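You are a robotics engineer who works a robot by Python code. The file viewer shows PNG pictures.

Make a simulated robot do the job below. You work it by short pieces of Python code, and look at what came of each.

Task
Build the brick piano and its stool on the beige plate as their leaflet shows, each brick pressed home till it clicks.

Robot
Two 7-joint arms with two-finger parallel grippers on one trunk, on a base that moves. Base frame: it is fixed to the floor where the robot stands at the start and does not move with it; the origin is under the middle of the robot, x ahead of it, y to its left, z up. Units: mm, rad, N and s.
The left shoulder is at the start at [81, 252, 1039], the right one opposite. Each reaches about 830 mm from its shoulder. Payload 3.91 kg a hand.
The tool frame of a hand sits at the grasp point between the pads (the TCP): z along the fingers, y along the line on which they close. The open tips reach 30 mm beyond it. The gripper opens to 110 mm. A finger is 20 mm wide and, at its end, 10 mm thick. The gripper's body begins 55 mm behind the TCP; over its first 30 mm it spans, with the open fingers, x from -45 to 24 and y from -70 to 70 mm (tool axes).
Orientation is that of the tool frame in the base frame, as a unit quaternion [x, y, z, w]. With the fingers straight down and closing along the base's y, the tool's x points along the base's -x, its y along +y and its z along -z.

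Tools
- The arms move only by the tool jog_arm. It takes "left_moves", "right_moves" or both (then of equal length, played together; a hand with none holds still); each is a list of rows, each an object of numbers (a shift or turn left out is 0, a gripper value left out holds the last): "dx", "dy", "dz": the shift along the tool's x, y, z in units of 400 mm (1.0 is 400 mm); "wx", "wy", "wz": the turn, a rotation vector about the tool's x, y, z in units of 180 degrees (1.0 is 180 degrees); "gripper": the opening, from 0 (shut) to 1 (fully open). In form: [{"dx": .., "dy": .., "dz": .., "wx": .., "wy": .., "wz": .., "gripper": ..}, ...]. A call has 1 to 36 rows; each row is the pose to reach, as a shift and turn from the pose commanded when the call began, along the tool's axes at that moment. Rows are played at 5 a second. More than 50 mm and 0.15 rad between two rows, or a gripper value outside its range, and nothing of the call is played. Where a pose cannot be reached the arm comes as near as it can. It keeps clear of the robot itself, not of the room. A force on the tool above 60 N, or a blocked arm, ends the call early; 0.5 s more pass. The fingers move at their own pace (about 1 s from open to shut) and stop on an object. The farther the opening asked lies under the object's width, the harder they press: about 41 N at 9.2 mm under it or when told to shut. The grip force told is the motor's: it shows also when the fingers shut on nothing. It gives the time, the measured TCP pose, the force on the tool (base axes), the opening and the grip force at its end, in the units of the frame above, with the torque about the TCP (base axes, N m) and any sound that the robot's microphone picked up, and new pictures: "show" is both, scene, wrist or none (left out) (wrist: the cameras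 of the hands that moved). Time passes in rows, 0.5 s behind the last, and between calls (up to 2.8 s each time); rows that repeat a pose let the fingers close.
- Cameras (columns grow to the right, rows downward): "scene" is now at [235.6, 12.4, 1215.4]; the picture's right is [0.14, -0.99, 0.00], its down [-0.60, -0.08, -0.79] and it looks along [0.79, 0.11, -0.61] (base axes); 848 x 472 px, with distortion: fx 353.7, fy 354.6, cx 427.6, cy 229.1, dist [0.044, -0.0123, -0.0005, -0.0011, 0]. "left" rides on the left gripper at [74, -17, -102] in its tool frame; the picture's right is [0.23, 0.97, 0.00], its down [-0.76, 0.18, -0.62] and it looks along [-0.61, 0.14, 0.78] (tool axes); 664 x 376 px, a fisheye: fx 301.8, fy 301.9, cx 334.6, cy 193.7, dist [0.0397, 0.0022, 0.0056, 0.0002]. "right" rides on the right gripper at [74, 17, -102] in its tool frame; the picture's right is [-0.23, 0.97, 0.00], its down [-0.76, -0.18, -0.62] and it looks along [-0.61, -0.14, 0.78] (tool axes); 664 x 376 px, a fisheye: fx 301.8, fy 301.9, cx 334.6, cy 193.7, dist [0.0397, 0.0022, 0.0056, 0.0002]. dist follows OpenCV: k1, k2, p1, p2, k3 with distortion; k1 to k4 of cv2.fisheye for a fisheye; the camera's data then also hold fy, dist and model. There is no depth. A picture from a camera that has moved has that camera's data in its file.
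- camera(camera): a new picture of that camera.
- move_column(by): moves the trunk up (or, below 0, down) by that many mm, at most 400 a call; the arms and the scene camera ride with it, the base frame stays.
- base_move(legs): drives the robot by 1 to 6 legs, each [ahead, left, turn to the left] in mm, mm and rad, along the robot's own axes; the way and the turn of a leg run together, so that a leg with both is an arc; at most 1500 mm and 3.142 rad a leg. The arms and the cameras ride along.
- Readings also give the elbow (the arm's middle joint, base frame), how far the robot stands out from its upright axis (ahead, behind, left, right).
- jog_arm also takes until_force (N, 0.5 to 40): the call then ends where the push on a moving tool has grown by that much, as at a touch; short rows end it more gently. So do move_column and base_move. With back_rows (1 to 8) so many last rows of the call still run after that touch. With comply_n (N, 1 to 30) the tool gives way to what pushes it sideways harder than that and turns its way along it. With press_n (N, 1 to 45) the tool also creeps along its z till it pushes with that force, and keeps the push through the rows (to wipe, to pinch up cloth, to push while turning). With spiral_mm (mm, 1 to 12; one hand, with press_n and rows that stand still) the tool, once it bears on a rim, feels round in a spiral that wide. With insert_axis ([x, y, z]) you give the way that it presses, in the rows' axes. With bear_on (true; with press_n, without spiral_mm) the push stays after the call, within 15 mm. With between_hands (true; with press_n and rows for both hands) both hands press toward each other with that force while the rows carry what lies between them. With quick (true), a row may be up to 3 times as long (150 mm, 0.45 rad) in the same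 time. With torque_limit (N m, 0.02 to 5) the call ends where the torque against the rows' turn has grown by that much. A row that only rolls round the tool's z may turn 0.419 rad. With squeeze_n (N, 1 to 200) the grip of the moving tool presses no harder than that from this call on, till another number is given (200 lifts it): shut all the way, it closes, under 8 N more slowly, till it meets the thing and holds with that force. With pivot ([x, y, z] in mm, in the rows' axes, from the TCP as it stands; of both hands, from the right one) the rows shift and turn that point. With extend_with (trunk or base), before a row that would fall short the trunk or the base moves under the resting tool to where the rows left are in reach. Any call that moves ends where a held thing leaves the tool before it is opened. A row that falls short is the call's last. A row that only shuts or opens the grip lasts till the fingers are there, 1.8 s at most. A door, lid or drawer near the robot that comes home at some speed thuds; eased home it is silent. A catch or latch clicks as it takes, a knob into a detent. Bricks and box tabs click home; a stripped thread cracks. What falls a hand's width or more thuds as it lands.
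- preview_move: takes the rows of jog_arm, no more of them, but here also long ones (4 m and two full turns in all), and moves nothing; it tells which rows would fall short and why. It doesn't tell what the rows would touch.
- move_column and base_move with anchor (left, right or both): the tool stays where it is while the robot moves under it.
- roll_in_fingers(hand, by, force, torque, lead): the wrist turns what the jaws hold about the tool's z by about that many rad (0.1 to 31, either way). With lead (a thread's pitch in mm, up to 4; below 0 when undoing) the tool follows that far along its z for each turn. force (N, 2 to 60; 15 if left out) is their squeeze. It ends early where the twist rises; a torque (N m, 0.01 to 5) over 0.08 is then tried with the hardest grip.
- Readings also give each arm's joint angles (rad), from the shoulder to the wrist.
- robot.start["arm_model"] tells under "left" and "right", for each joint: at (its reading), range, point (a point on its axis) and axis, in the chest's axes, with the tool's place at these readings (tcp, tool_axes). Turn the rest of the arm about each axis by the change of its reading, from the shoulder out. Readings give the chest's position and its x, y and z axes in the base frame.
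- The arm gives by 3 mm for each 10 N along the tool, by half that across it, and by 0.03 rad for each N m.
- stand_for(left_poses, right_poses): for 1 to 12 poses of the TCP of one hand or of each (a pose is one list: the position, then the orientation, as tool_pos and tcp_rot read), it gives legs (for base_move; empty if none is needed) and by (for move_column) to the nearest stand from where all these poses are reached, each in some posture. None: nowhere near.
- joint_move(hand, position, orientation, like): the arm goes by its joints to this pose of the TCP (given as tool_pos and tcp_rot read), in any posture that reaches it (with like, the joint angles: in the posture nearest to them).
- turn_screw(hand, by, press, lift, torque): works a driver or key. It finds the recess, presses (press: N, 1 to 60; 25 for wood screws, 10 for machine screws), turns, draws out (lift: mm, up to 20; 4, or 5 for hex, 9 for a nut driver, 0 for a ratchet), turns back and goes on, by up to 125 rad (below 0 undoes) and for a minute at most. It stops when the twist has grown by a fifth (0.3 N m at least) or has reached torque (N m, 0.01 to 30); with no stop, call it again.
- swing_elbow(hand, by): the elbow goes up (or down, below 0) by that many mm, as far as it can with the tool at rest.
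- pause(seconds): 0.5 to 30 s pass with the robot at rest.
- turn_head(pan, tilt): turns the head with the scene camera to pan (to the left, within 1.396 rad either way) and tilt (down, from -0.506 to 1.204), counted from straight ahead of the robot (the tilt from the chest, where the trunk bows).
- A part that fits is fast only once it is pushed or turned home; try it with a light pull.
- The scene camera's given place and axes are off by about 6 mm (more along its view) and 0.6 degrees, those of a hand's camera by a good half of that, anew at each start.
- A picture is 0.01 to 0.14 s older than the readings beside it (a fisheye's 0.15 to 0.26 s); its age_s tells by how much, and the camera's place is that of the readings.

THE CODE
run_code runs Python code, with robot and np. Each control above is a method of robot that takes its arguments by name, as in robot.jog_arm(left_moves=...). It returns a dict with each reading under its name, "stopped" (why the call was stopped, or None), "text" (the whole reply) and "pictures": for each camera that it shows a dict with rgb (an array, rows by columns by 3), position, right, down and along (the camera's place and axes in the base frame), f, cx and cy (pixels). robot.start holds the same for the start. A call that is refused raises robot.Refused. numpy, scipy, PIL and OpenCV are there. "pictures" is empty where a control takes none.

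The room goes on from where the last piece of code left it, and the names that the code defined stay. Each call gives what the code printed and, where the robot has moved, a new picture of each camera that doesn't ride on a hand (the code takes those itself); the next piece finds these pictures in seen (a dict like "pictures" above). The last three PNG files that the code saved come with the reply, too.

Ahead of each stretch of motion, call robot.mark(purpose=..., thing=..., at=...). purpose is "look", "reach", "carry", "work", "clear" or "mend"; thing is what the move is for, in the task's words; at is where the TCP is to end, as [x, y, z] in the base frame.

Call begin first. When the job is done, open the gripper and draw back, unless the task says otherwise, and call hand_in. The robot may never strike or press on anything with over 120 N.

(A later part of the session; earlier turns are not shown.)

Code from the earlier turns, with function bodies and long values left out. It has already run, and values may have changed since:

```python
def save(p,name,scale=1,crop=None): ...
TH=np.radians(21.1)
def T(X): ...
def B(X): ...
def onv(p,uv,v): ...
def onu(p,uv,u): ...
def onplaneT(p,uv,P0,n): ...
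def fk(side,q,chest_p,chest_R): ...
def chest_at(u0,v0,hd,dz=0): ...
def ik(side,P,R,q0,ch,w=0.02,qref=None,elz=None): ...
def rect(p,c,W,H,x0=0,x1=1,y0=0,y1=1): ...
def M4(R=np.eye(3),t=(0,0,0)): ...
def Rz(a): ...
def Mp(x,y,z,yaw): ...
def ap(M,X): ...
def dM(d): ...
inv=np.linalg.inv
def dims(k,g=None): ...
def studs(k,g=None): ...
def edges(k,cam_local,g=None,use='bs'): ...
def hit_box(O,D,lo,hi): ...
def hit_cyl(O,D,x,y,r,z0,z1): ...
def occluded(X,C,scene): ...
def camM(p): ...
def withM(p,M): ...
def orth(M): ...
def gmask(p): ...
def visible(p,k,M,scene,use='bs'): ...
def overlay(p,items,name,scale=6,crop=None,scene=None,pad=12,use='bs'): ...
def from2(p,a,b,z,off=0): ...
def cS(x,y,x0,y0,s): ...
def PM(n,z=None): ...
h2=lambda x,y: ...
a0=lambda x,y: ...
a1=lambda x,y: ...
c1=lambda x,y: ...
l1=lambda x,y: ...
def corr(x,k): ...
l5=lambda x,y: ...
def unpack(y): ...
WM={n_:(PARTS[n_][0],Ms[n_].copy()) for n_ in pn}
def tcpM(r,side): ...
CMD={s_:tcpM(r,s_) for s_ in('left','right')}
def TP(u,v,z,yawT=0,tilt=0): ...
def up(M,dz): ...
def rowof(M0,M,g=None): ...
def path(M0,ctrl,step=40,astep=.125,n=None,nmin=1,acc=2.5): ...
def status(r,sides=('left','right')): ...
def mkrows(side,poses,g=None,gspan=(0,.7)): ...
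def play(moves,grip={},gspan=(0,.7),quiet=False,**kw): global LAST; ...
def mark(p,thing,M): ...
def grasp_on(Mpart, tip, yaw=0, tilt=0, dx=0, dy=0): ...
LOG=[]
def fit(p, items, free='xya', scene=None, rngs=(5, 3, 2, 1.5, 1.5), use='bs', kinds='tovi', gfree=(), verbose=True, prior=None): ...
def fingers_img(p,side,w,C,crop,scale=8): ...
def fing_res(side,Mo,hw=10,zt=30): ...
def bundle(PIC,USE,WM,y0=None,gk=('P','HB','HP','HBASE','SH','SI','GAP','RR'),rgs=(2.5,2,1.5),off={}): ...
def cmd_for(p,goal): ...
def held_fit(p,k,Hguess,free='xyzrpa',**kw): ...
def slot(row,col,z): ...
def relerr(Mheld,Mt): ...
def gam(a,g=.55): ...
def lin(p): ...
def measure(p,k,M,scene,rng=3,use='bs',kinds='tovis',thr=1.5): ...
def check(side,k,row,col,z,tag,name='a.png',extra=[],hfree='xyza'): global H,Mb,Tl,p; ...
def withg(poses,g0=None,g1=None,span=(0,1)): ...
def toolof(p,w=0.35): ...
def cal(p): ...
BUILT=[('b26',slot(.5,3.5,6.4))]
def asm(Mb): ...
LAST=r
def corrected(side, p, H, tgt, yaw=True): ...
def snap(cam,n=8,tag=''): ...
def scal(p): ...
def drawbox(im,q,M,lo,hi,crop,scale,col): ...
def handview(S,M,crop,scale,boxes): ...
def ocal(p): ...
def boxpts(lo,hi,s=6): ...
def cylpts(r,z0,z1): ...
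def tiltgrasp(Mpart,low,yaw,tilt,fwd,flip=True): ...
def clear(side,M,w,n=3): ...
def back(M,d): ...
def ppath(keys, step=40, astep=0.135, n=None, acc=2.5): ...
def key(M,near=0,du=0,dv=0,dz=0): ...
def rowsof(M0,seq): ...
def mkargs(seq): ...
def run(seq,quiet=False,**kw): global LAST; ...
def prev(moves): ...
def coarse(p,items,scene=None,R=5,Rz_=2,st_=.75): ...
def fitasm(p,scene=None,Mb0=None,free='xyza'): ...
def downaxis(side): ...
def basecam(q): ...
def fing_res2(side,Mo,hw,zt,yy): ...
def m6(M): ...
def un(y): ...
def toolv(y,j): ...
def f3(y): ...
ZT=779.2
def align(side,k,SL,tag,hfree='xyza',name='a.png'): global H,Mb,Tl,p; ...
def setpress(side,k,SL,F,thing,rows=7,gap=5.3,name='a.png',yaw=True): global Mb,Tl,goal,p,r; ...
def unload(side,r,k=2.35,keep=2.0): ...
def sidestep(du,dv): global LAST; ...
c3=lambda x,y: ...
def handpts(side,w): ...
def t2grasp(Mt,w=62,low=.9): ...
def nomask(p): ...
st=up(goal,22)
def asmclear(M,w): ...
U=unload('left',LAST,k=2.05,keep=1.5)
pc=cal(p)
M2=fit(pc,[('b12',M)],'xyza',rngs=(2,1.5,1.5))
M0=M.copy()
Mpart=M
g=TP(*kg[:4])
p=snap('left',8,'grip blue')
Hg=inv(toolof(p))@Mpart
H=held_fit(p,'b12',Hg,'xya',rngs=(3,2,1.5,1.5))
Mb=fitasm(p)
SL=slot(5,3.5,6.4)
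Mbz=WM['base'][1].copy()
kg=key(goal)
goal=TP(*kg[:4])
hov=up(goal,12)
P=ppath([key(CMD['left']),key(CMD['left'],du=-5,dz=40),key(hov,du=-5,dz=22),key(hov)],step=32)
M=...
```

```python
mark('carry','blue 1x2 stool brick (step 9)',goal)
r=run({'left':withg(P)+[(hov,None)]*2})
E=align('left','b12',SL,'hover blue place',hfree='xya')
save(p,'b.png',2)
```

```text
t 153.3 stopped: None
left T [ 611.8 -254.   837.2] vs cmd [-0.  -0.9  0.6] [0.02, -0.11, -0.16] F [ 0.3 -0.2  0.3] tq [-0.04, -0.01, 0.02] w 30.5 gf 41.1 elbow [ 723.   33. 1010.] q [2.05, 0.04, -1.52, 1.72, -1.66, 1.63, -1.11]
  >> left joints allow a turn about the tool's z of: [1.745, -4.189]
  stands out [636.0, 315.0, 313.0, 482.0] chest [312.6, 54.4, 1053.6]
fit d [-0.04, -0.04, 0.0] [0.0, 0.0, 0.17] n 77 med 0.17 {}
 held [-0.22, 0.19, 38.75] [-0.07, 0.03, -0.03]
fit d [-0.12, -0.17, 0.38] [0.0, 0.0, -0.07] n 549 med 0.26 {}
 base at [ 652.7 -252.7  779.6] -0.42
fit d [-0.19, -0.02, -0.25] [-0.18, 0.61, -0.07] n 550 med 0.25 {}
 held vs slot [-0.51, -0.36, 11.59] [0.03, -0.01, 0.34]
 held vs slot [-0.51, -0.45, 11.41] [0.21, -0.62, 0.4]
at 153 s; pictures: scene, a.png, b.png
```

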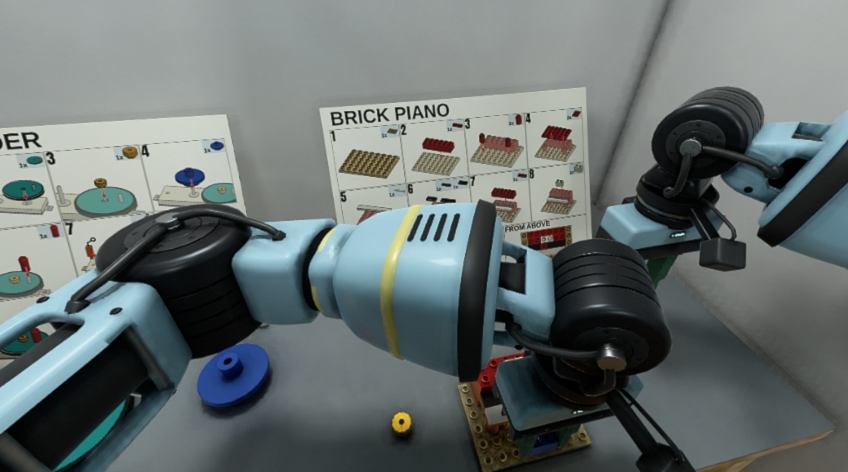

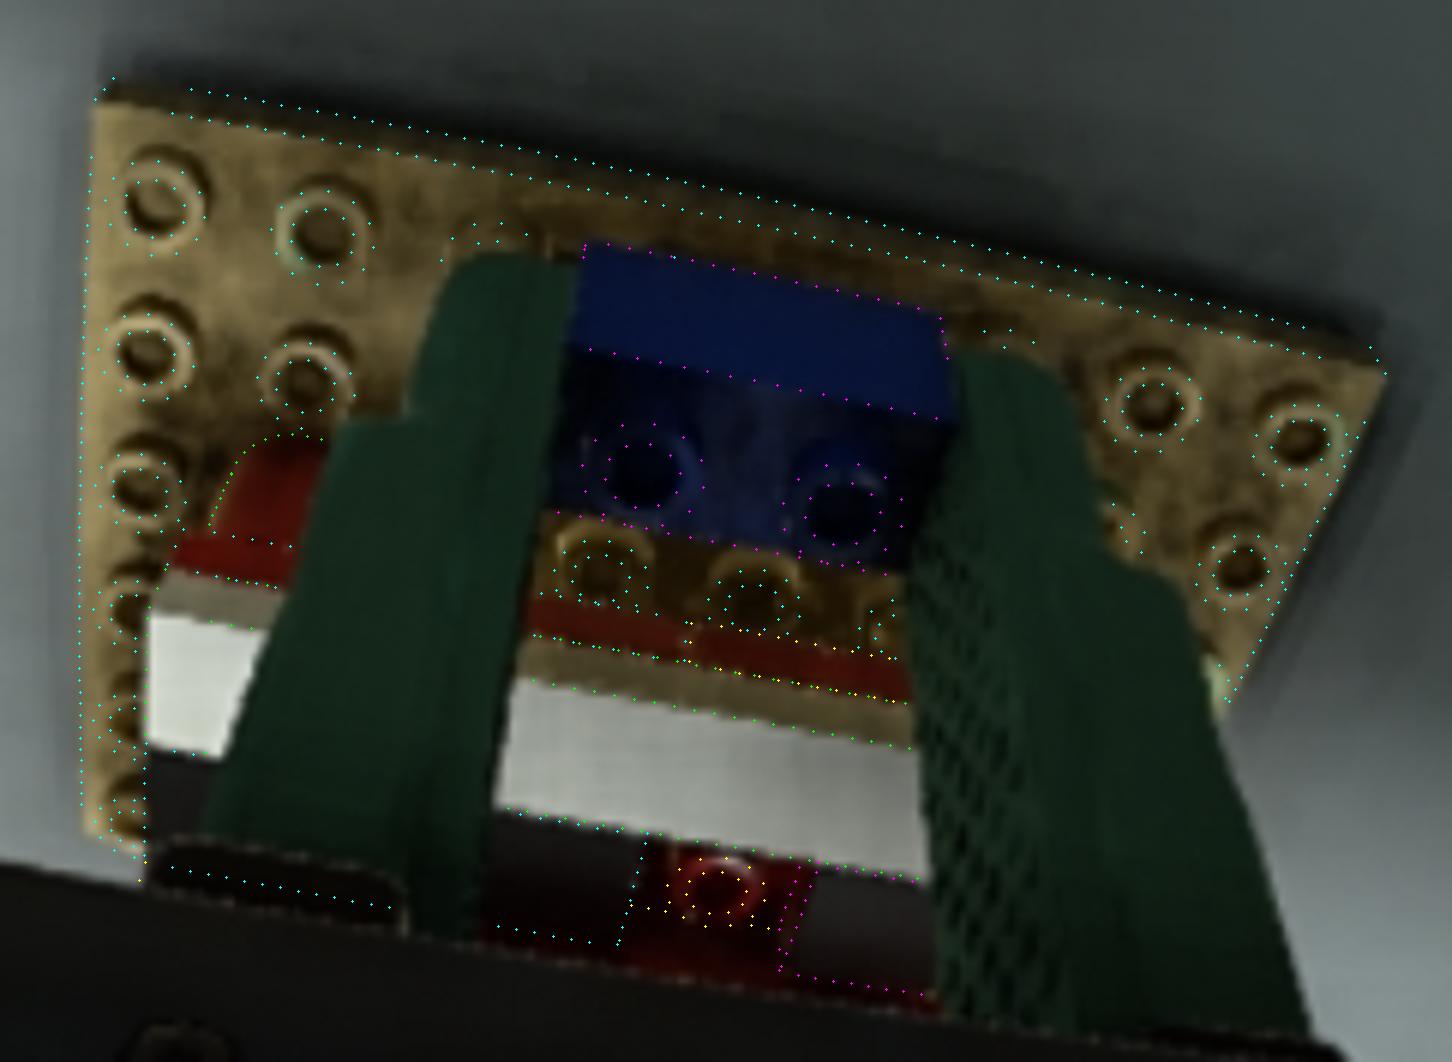

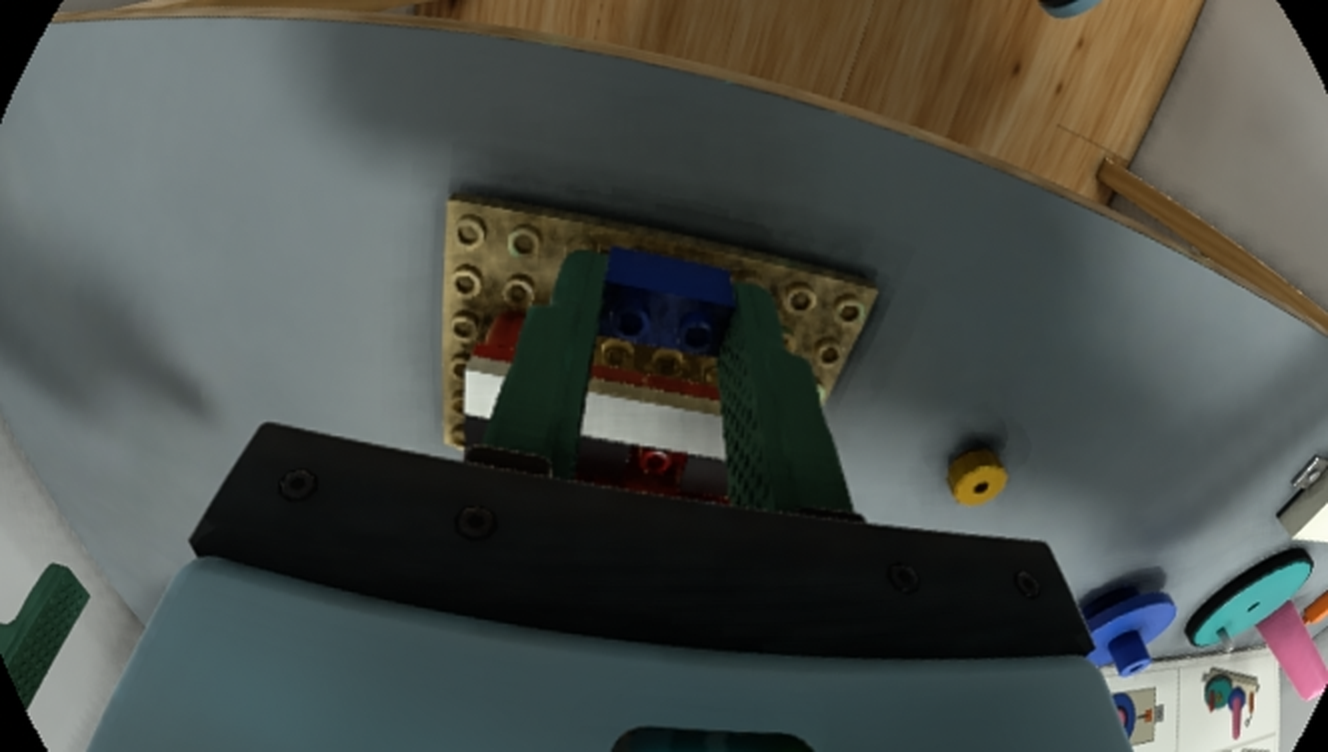

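```python
goal=corrected('left',p,H,Mb@SL@M4(t=(-.05,0,0)))
mark('carry','blue 1x2 stool brick (step 9)',goal)
r=run({'left':withg(path(CMD['left'],[up(goal,7.5),up(goal,5.0)],n=2))+[(up(goal,5.0),None)]})
E=align('left','b12',SL,'blue low',hfree='xya')
```

```text
t 154.1 stopped: None
left T [ 612.1 -253.   829.2] vs cmd [-0.2 -0.3 -0.8] [0.02, -0.11, -0.02] F [-1.1  0.3  0.8] tq [0.0, 0.01, -0.03] w 30.5 gf 40.5 elbow [ 723.   31. 1008.] q [2.04, 0.04, -1.53, 1.72, -1.68, 1.62, -1.12]
  >> left joints allow a turn about the tool's z of: [1.745, -4.189]
  stands out [636.0, 315.0, 313.0, 482.0] chest [312.6, 54.4, 1053.6]
fit d [-0.03, -0.02, 0.0] [0.0, 0.0, 0.04] n 73 med 0.14 {}
 held [-0.19, 0.17, 38.75] [-0.07, 0.03, -0.07]
fit d [0.36, -0.16, -0.53] [0.0, 0.0, -0.04] n 518 med 0.26 {}
 base at [ 652.9 -253.4  778.7] -0.39
fit d [-0.13, -0.02, -0.14] [0.07, 0.41, 0.02] n 525 med 0.26 {}
 held vs slot [-0.18, 0.5, 6.11] [0.06, -0.0, -0.07]
 held vs slot [-0.14, 0.55, 5.97] [-0.01, -0.41, -0.09]
at 154 s; pictures: scene, a.png
```

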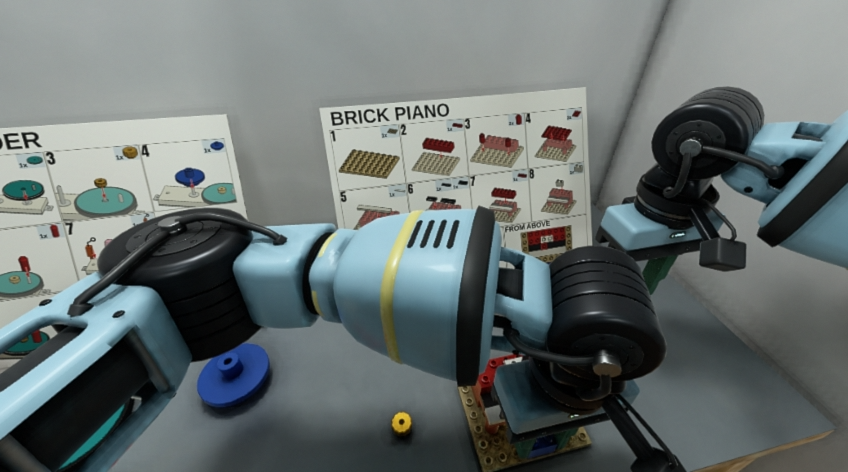

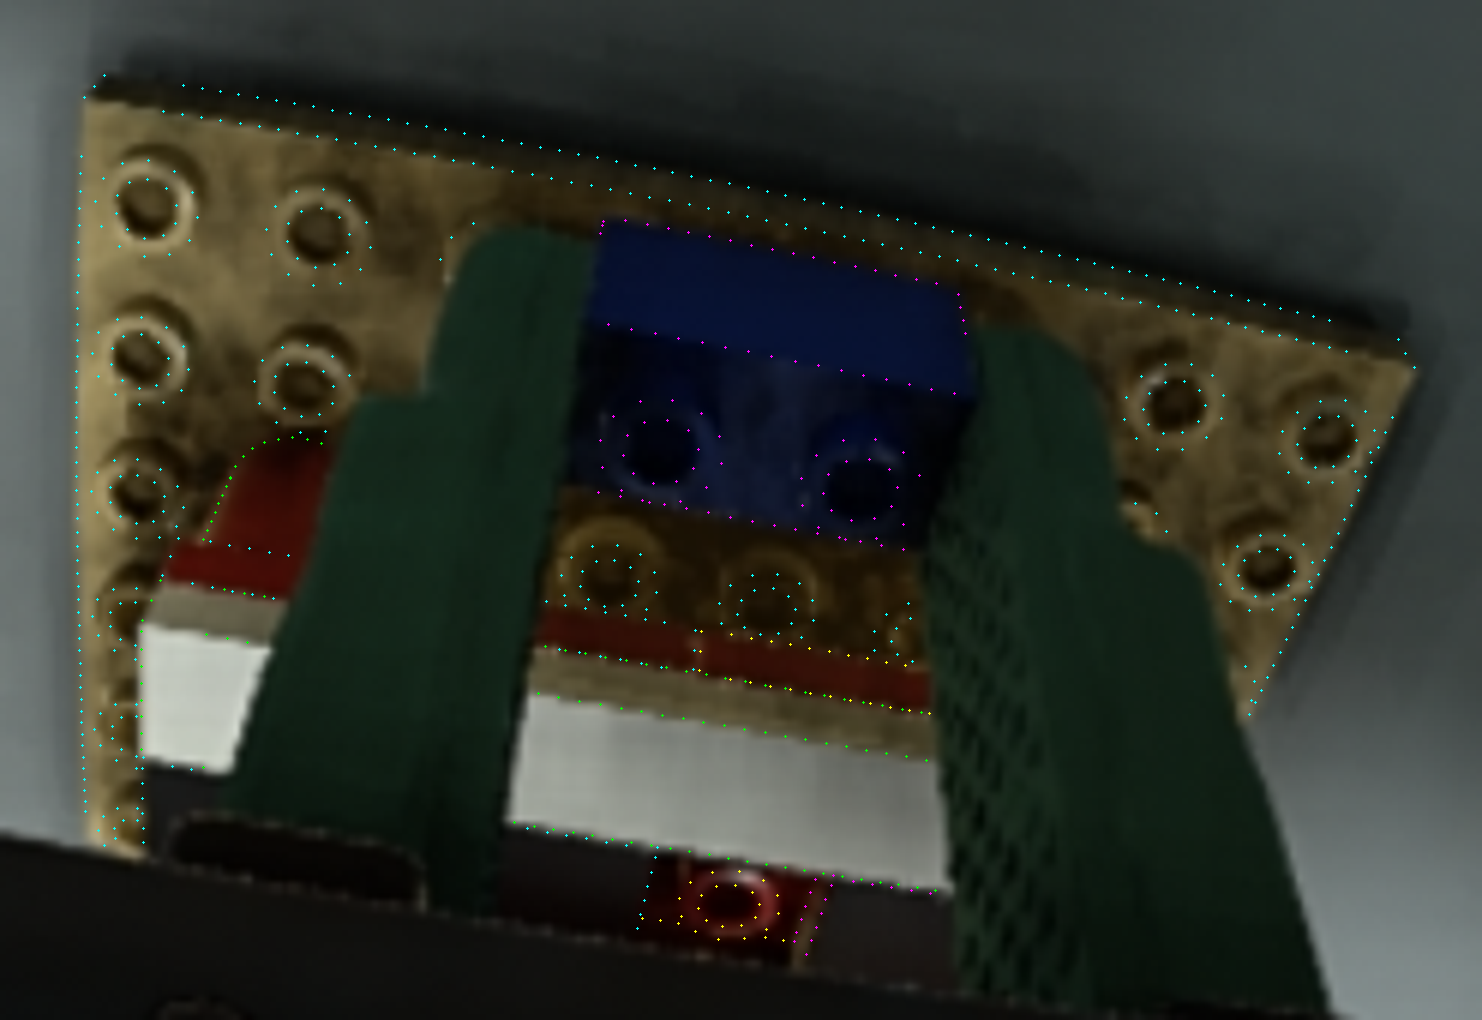

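```python
goal=corrected('left',p,H,Mb@SL@M4(t=(0,-.03,0)))
cur=up(goal,CMD['left'][2,3]-goal[2,3])
mark('work','blue 1x2 stool brick (step 9)',goal)
r=run({'left':[(cur,None)]*7},press_n=17,insert_axis=downaxis('left'))
CMD['left']=goal.copy()
p=snap('left',8,'pressed blue');Tl=toolof(p)
H2=held_fit(p,'b12',H,'xya',rngs=(2.5,2,1.5,1.5));sc=[('b12',Tl@H2)]
Mb=fitasm(p,sc,Mb);E=relerr(Tl@H2,Mb@SL);overlay(cal(p),asm(Mb)+sc,'a.png',6)
Mb6=fit(cal(p),asm(Mb),'xyzrpa',scene=sc,rngs=(2,1.5,1.5));relerr(Tl@H2,Mb6@SL)
```

```text
t 155.7 stopped: None
left T [ 611.8 -254.1  823.9] vs cmd [-0.7 -0.9 -6.1] [0.02, -0.11, 0.05] F [ 0.3  2.1 15.8] tq [0.15, 0.1, 0.03] w 30.5 gf 41.3 elbow [ 721.   32. 1005.] q [2.04, 0.04, -1.54, 1.71, -1.69, 1.61, -1.12]
  >> left joints allow a turn about the tool's z of: [1.745, -4.189]
  >> heard: click
  stands out [635.0, 315.0, 313.0, 482.0] chest [311.9, 54.2, 1054.6]
fit d [-0.06, -0.01, 0.0] [0.0, 0.0, 0.08] n 75 med 0.19 {}
 held [-0.13, 0.16, 38.75] [-0.07, 0.03, -0.14]
fit d [0.08, 0.1, 0.27] [0.0, 0.0, 0.06] n 511 med 0.31 {}
 base at [ 652.3 -253.6  778.9] -0.33
 held vs slot [0.22, 0.0, -0.37] [0.01, 0.01, 0.01]
fit d [-0.11, -0.02, -0.15] [0.08, 0.38, 0.01] n 508 med 0.29 {}
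 held vs slot [0.29, 0.04, -0.48] [-0.07, -0.37, -0.0]
at 156 s; pictures: scene, a.png
```

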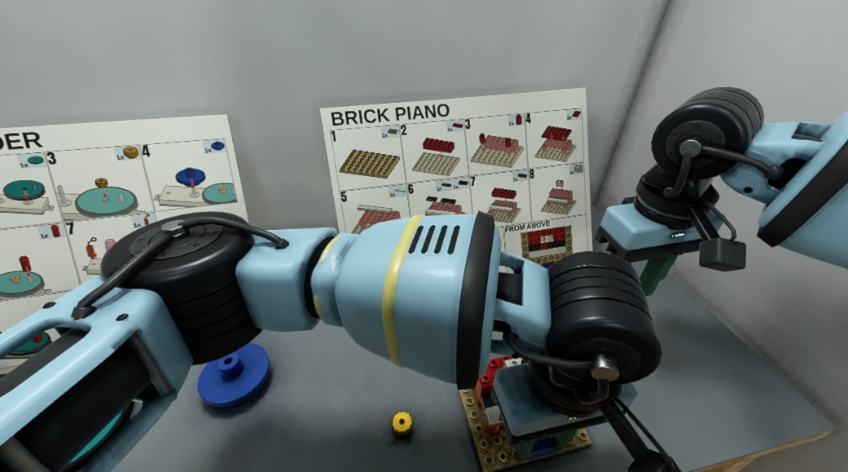

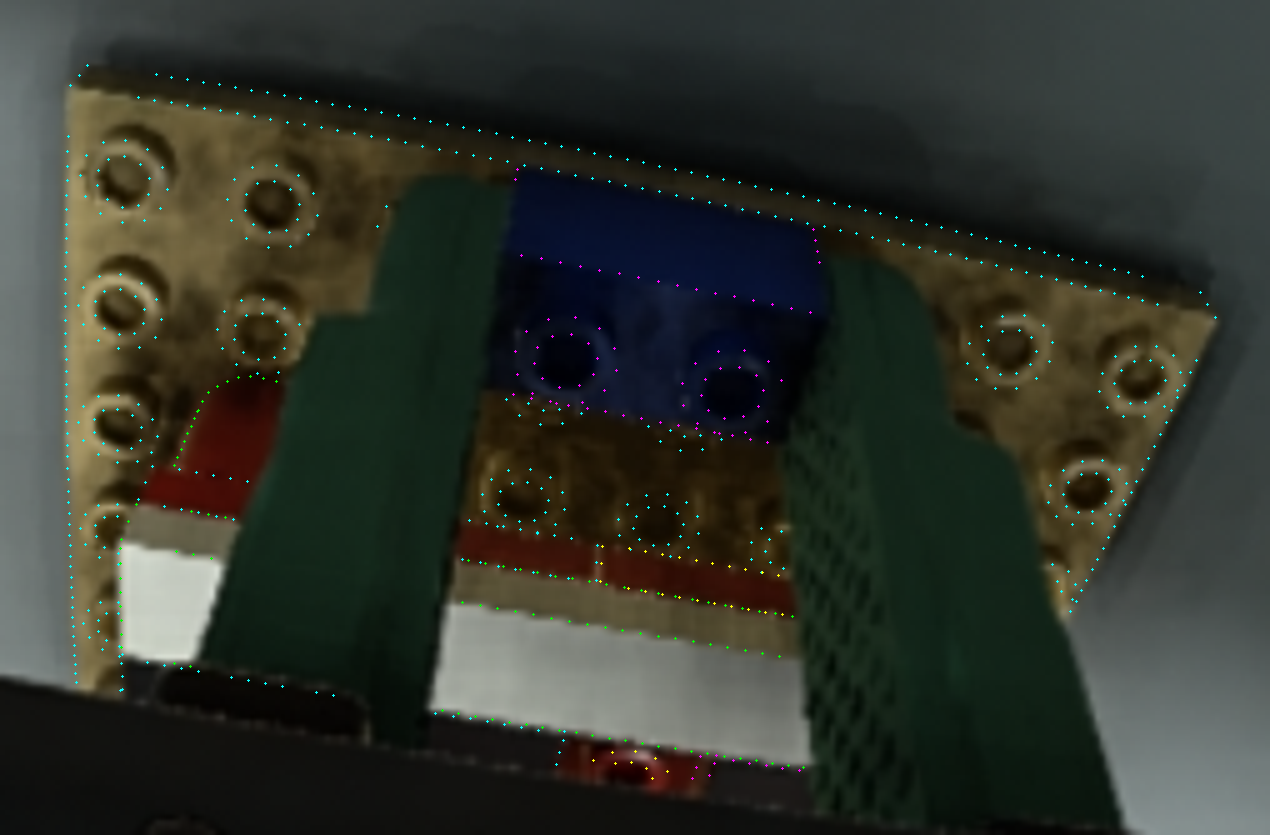

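```python
BUILT.append(('b12',SL))
st=up(goal,26);end=TP(615,-50,930,15)
P=[up(goal,9),st]+ppath([key(st),key(st,du=-6,dz=50),key(end,dv=-70,dz=-5),key(end)])
prev({'left':P})
for M in P: print(np.round(key(M)[:4],1),clear('left',M,110,1),asmclear(M,51),asmclear(M,110))
```

```text
10 rows; every row is in reach
[ 612.4 -253.2  832.9   -0.4] [('fing-yel', 71.7)] [12.8 13.7 45.7 44.9] [12.8 15.3 46.2 44.9]
[ 612.4 -253.2  849.9   -0.4] [('fing-yel', 75.2)] [29.8 13.9 45.7 46.7] [29.8 15.5 46.2 59.9]
[ 610.7 -251.3  865.5   -0.2] [('fing-yel', 81.1)] [45.4 23.7 47.4 48. ] [45.4 24.2 47.6 60.2]
[ 609.  -234.8  892.1    1.7] [('fing-yel', 89.5)] [72.  47.3 55.2 48.7] [72.  46.9 54.3 52.2]
[ 610.  -199.5  909.5    5.8] [('fing-yel', 94.7)] [89.4 63.2 63.2 51.6] [89.4 62.7 61.  48.8]
[ 612.2 -160.5  917.1   10. ] [('fing-yel', 101.3)] [97.  70.9 66.9 67.9] [97.  69.5 62.8 50.2]
[ 613.9 -121.2  922.8   13. ] [('fing-yel', 109.4)] [107.4  91.2  86.1  99.5] [102.8  78.4  69.4  73.9]
[614.8 -81.7 927.3  14.6] [('fing-yel', 103.3)] [128.4 119.9 116.6 135.8] [115.2  99.8  93.2 108.3]
[615.  -57.9 929.4  15. ] [('fing-yel', 104.2)] [144.4 139.2 137.1 158.4] [127.6 116.7 111.9 130.4]
[615. -50. 930.  15.] [('fing-yel', 104.9)] [150.1 145.9 144.1 165.9] [132.4 122.8 118.5 137.8]
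at 156 s; pictures: scene
```

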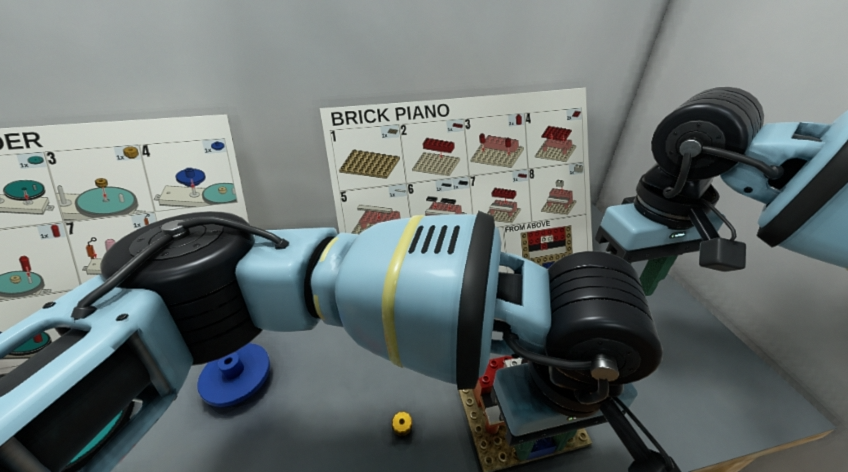

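```python
U=unload('left',LAST,k=2.05,keep=1.5)
mark('clear','blue 1x2 stool brick (step 9)',end)
r=run({'left':[(U,None),(U,.46)]})
r=run({'left':withg(P,.46,1.0,(.3,.9))})
robot.pause(seconds=0.5) if False else None
ps=snap('scene',12,'final scene');pl=snap('left',8,'final left');pr=snap('right',8,'final right')
save(ps,'a.png',7,(440,325,620,472));save(pl,'b.png',2);save(pr,'c.png',2)
```

```text
t 156.4 stopped: None
left T [ 611.9 -255.   824.2] vs cmd [-0.5 -1.8  1. ] [0.02, -0.11, 0.05] F [-0.1  0.3  0.3] tq [0.01, 0.02, -0.01] w 50.3 gf 0.0 elbow [ 721.   32. 1005.] q [2.03, 0.04, -1.54, 1.71, -1.69, 1.61, -1.12]
  >> left joints allow a turn about the tool's z of: [1.745, -4.189]
  stands out [636.0, 315.0, 313.0, 482.0] chest [312.8, 54.7, 1053.4]
t 158.8 stopped: None
left T [615.2 -51.7 930.1] vs cmd [ 0.2 -1.7  0.1] [0.54, -0.18, -0.01] F [0.8 0.  0.6] tq [-0.03, -0.02, 0.02] w 109.7 gf 0.1 elbow [ 746.  221. 1056.] q [2.17, 0.61, -1.3, 2.35, -1.37, 1.76, -0.75]
  >> left joints allow a turn about the tool's z of: [2.269, -3.84]
  stands out [636.0, 315.0, 489.0, 482.0] chest [311.3, 54.2, 1056.1]
at 159 s; pictures: scene, a.png, b.png, c.png
```

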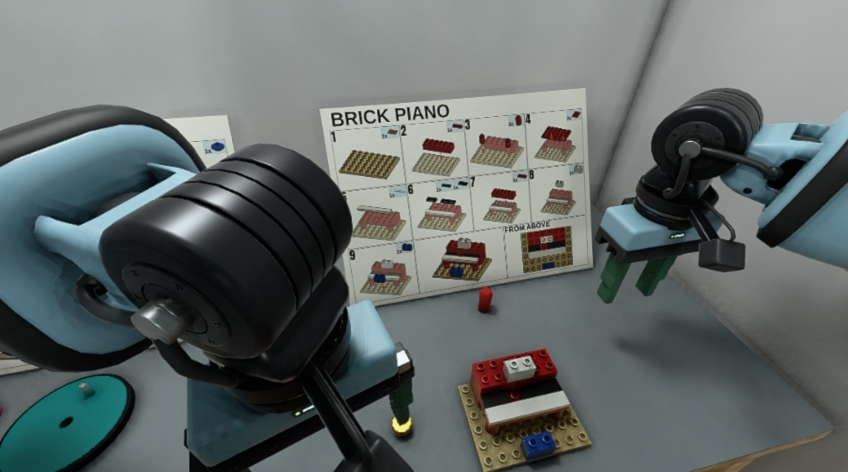

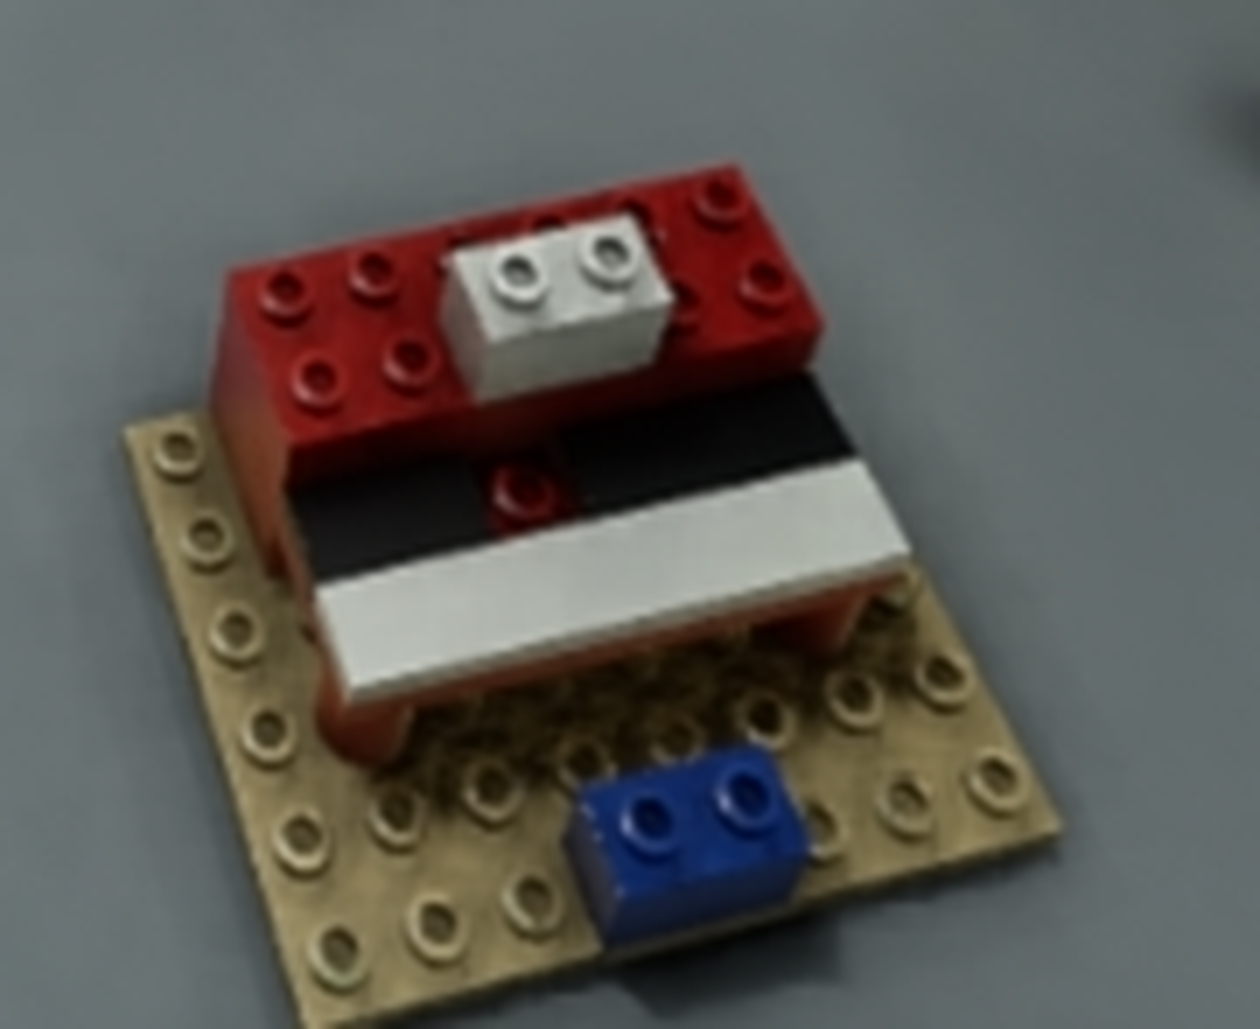

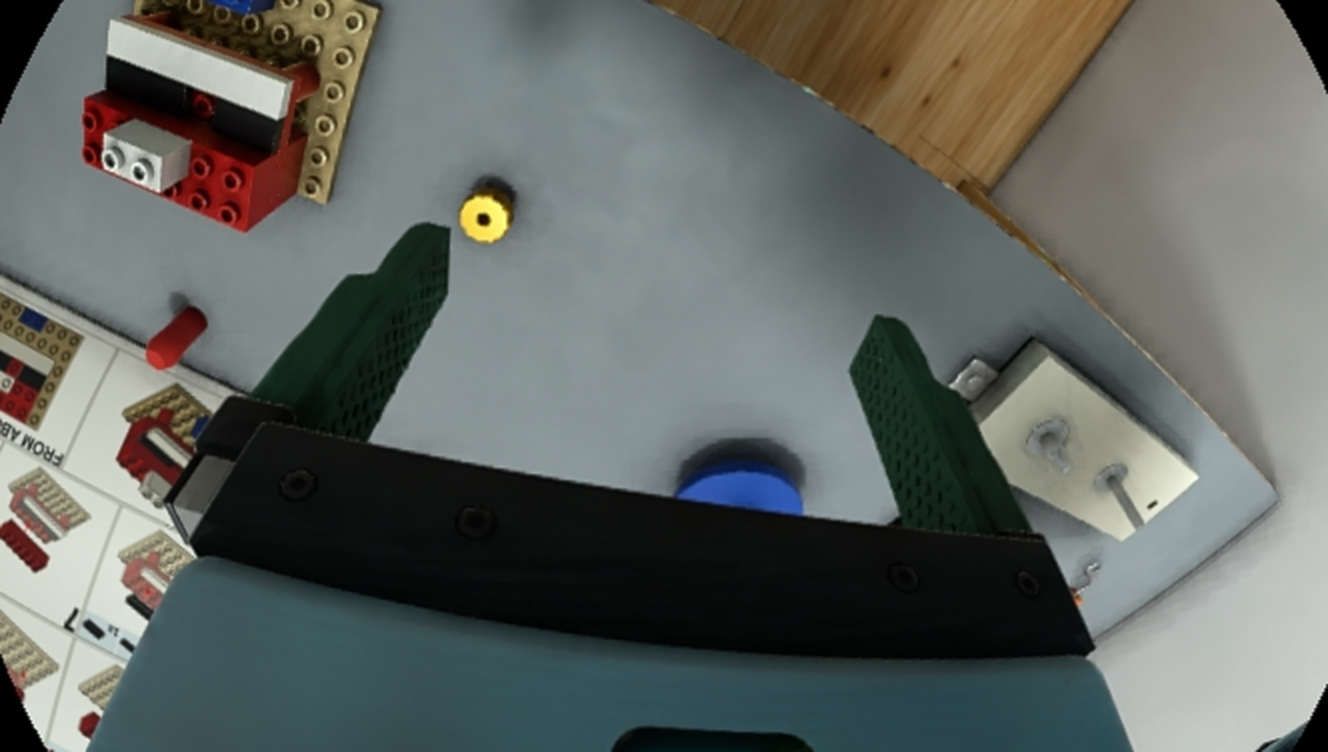

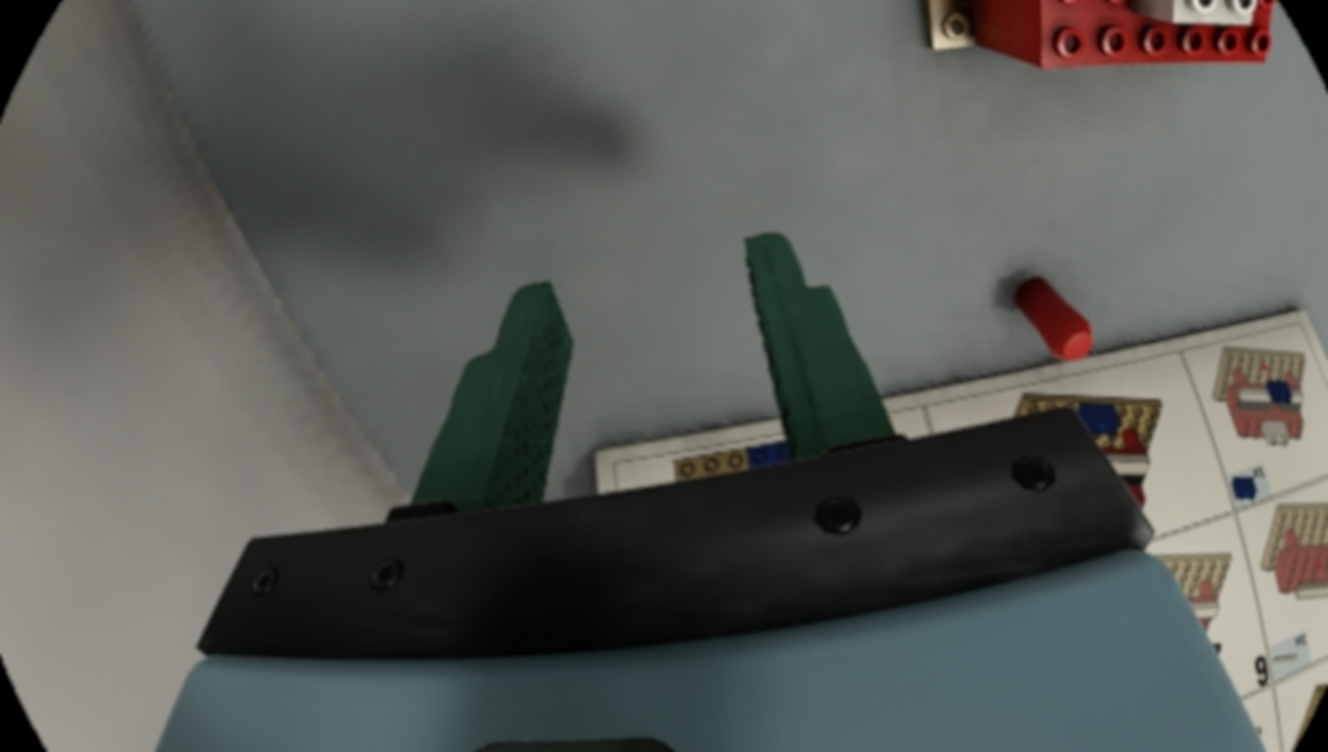

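```python
for tag in ('hover blue','final left'):
    q=[x for x in LOG if x['tag']==tag][-1];pc=cal(q)
    Mb=fitasm(q);Mb6=fit(pc,asm(Mb),'xyzrpa',rngs=(2,1.5,1.5));A=asm(Mb6)
    if tag=='final left': overlay(pc,A,'a.png',7)
    for i,(k,M) in enumerate(A):
        if i==0 or (tag=='hover blue' and i==len(A)-1): continue
        try:
            M1=fit(pc,[(k,M)],'z',scene=[a for j,a in enumerate(A) if j!=i],rngs=(2,1.5,1.5),verbose=False);print(' ',k,round((inv(M)@M1)[2,3],2),end=';')
        except Exception as e: print(' ',k,'hidden',end=';')
    print()
save(ps,'b.png',7,(420,215,600,295))
```

```text
fit d [-1.23, 0.49, 1.88] [0.0, 0.0, 0.04] n 1214 med 0.26 {}
 base at [ 652.7 -253.3  779.1] -0.31
fit d [-0.37, -0.04, 0.03] [-0.08, 0.55, -0.12] n 1207 med 0.23 {}
  b26 5.98;  rnd -1.11;  rnd -1.42;  p34 0.15;  p34 0.22;  t6 -0.01;  t2 -0.75;  t3 -0.68;  b26 0.06;  b12 0.06;
fit d [1.38, -1.29, -2.76] [0.0, 0.0, -0.04] n 1111 med 0.23 {}
 base at [ 651.2 -251.1  778.4] -0.39
fit d [-0.38, 0.13, -0.0] [0.24, 0.53, -0.08] n 1115 med 0.23 {}
  b26 0.31;  rnd -0.11;  rnd 0.14;  p34 0.42;  p34 0.36;  t6 0.05;  t2 -0.93;  t3 -0.97;  b26 0.03;  b12 0.01;  b12 -0.43;
at 159 s; pictures: a.png, b.png
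```

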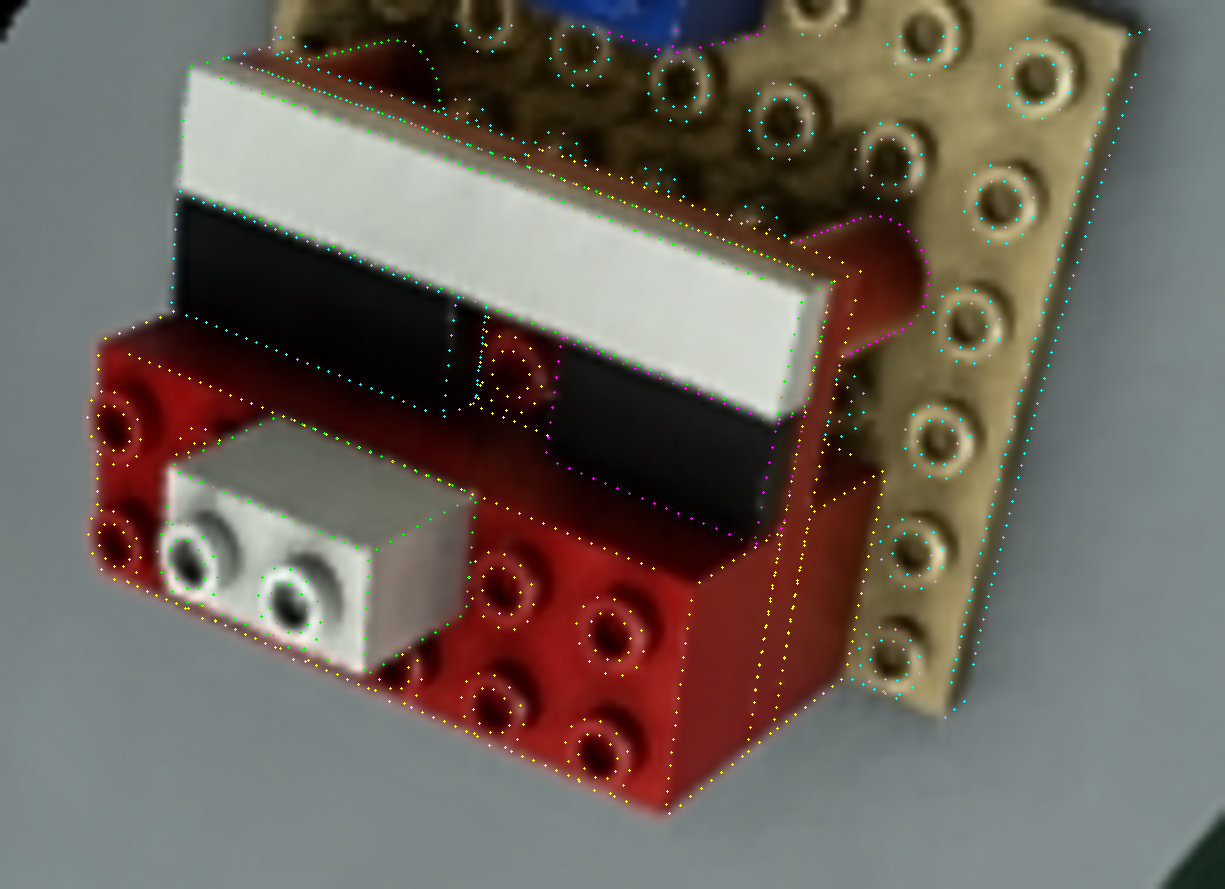

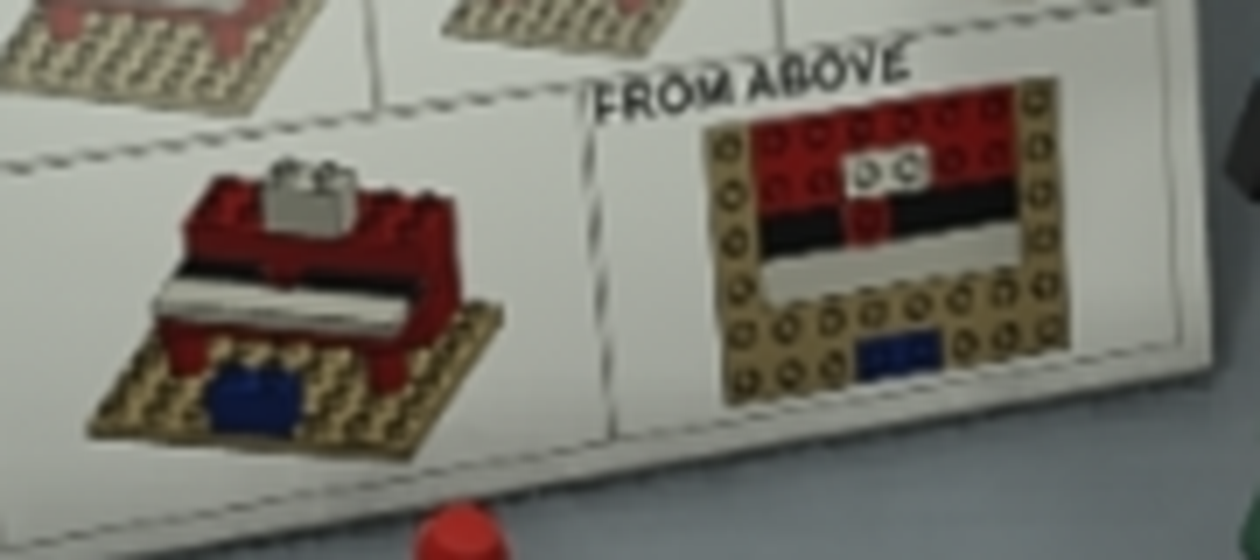

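Request:
hand_in()

```text
Handed in.
```

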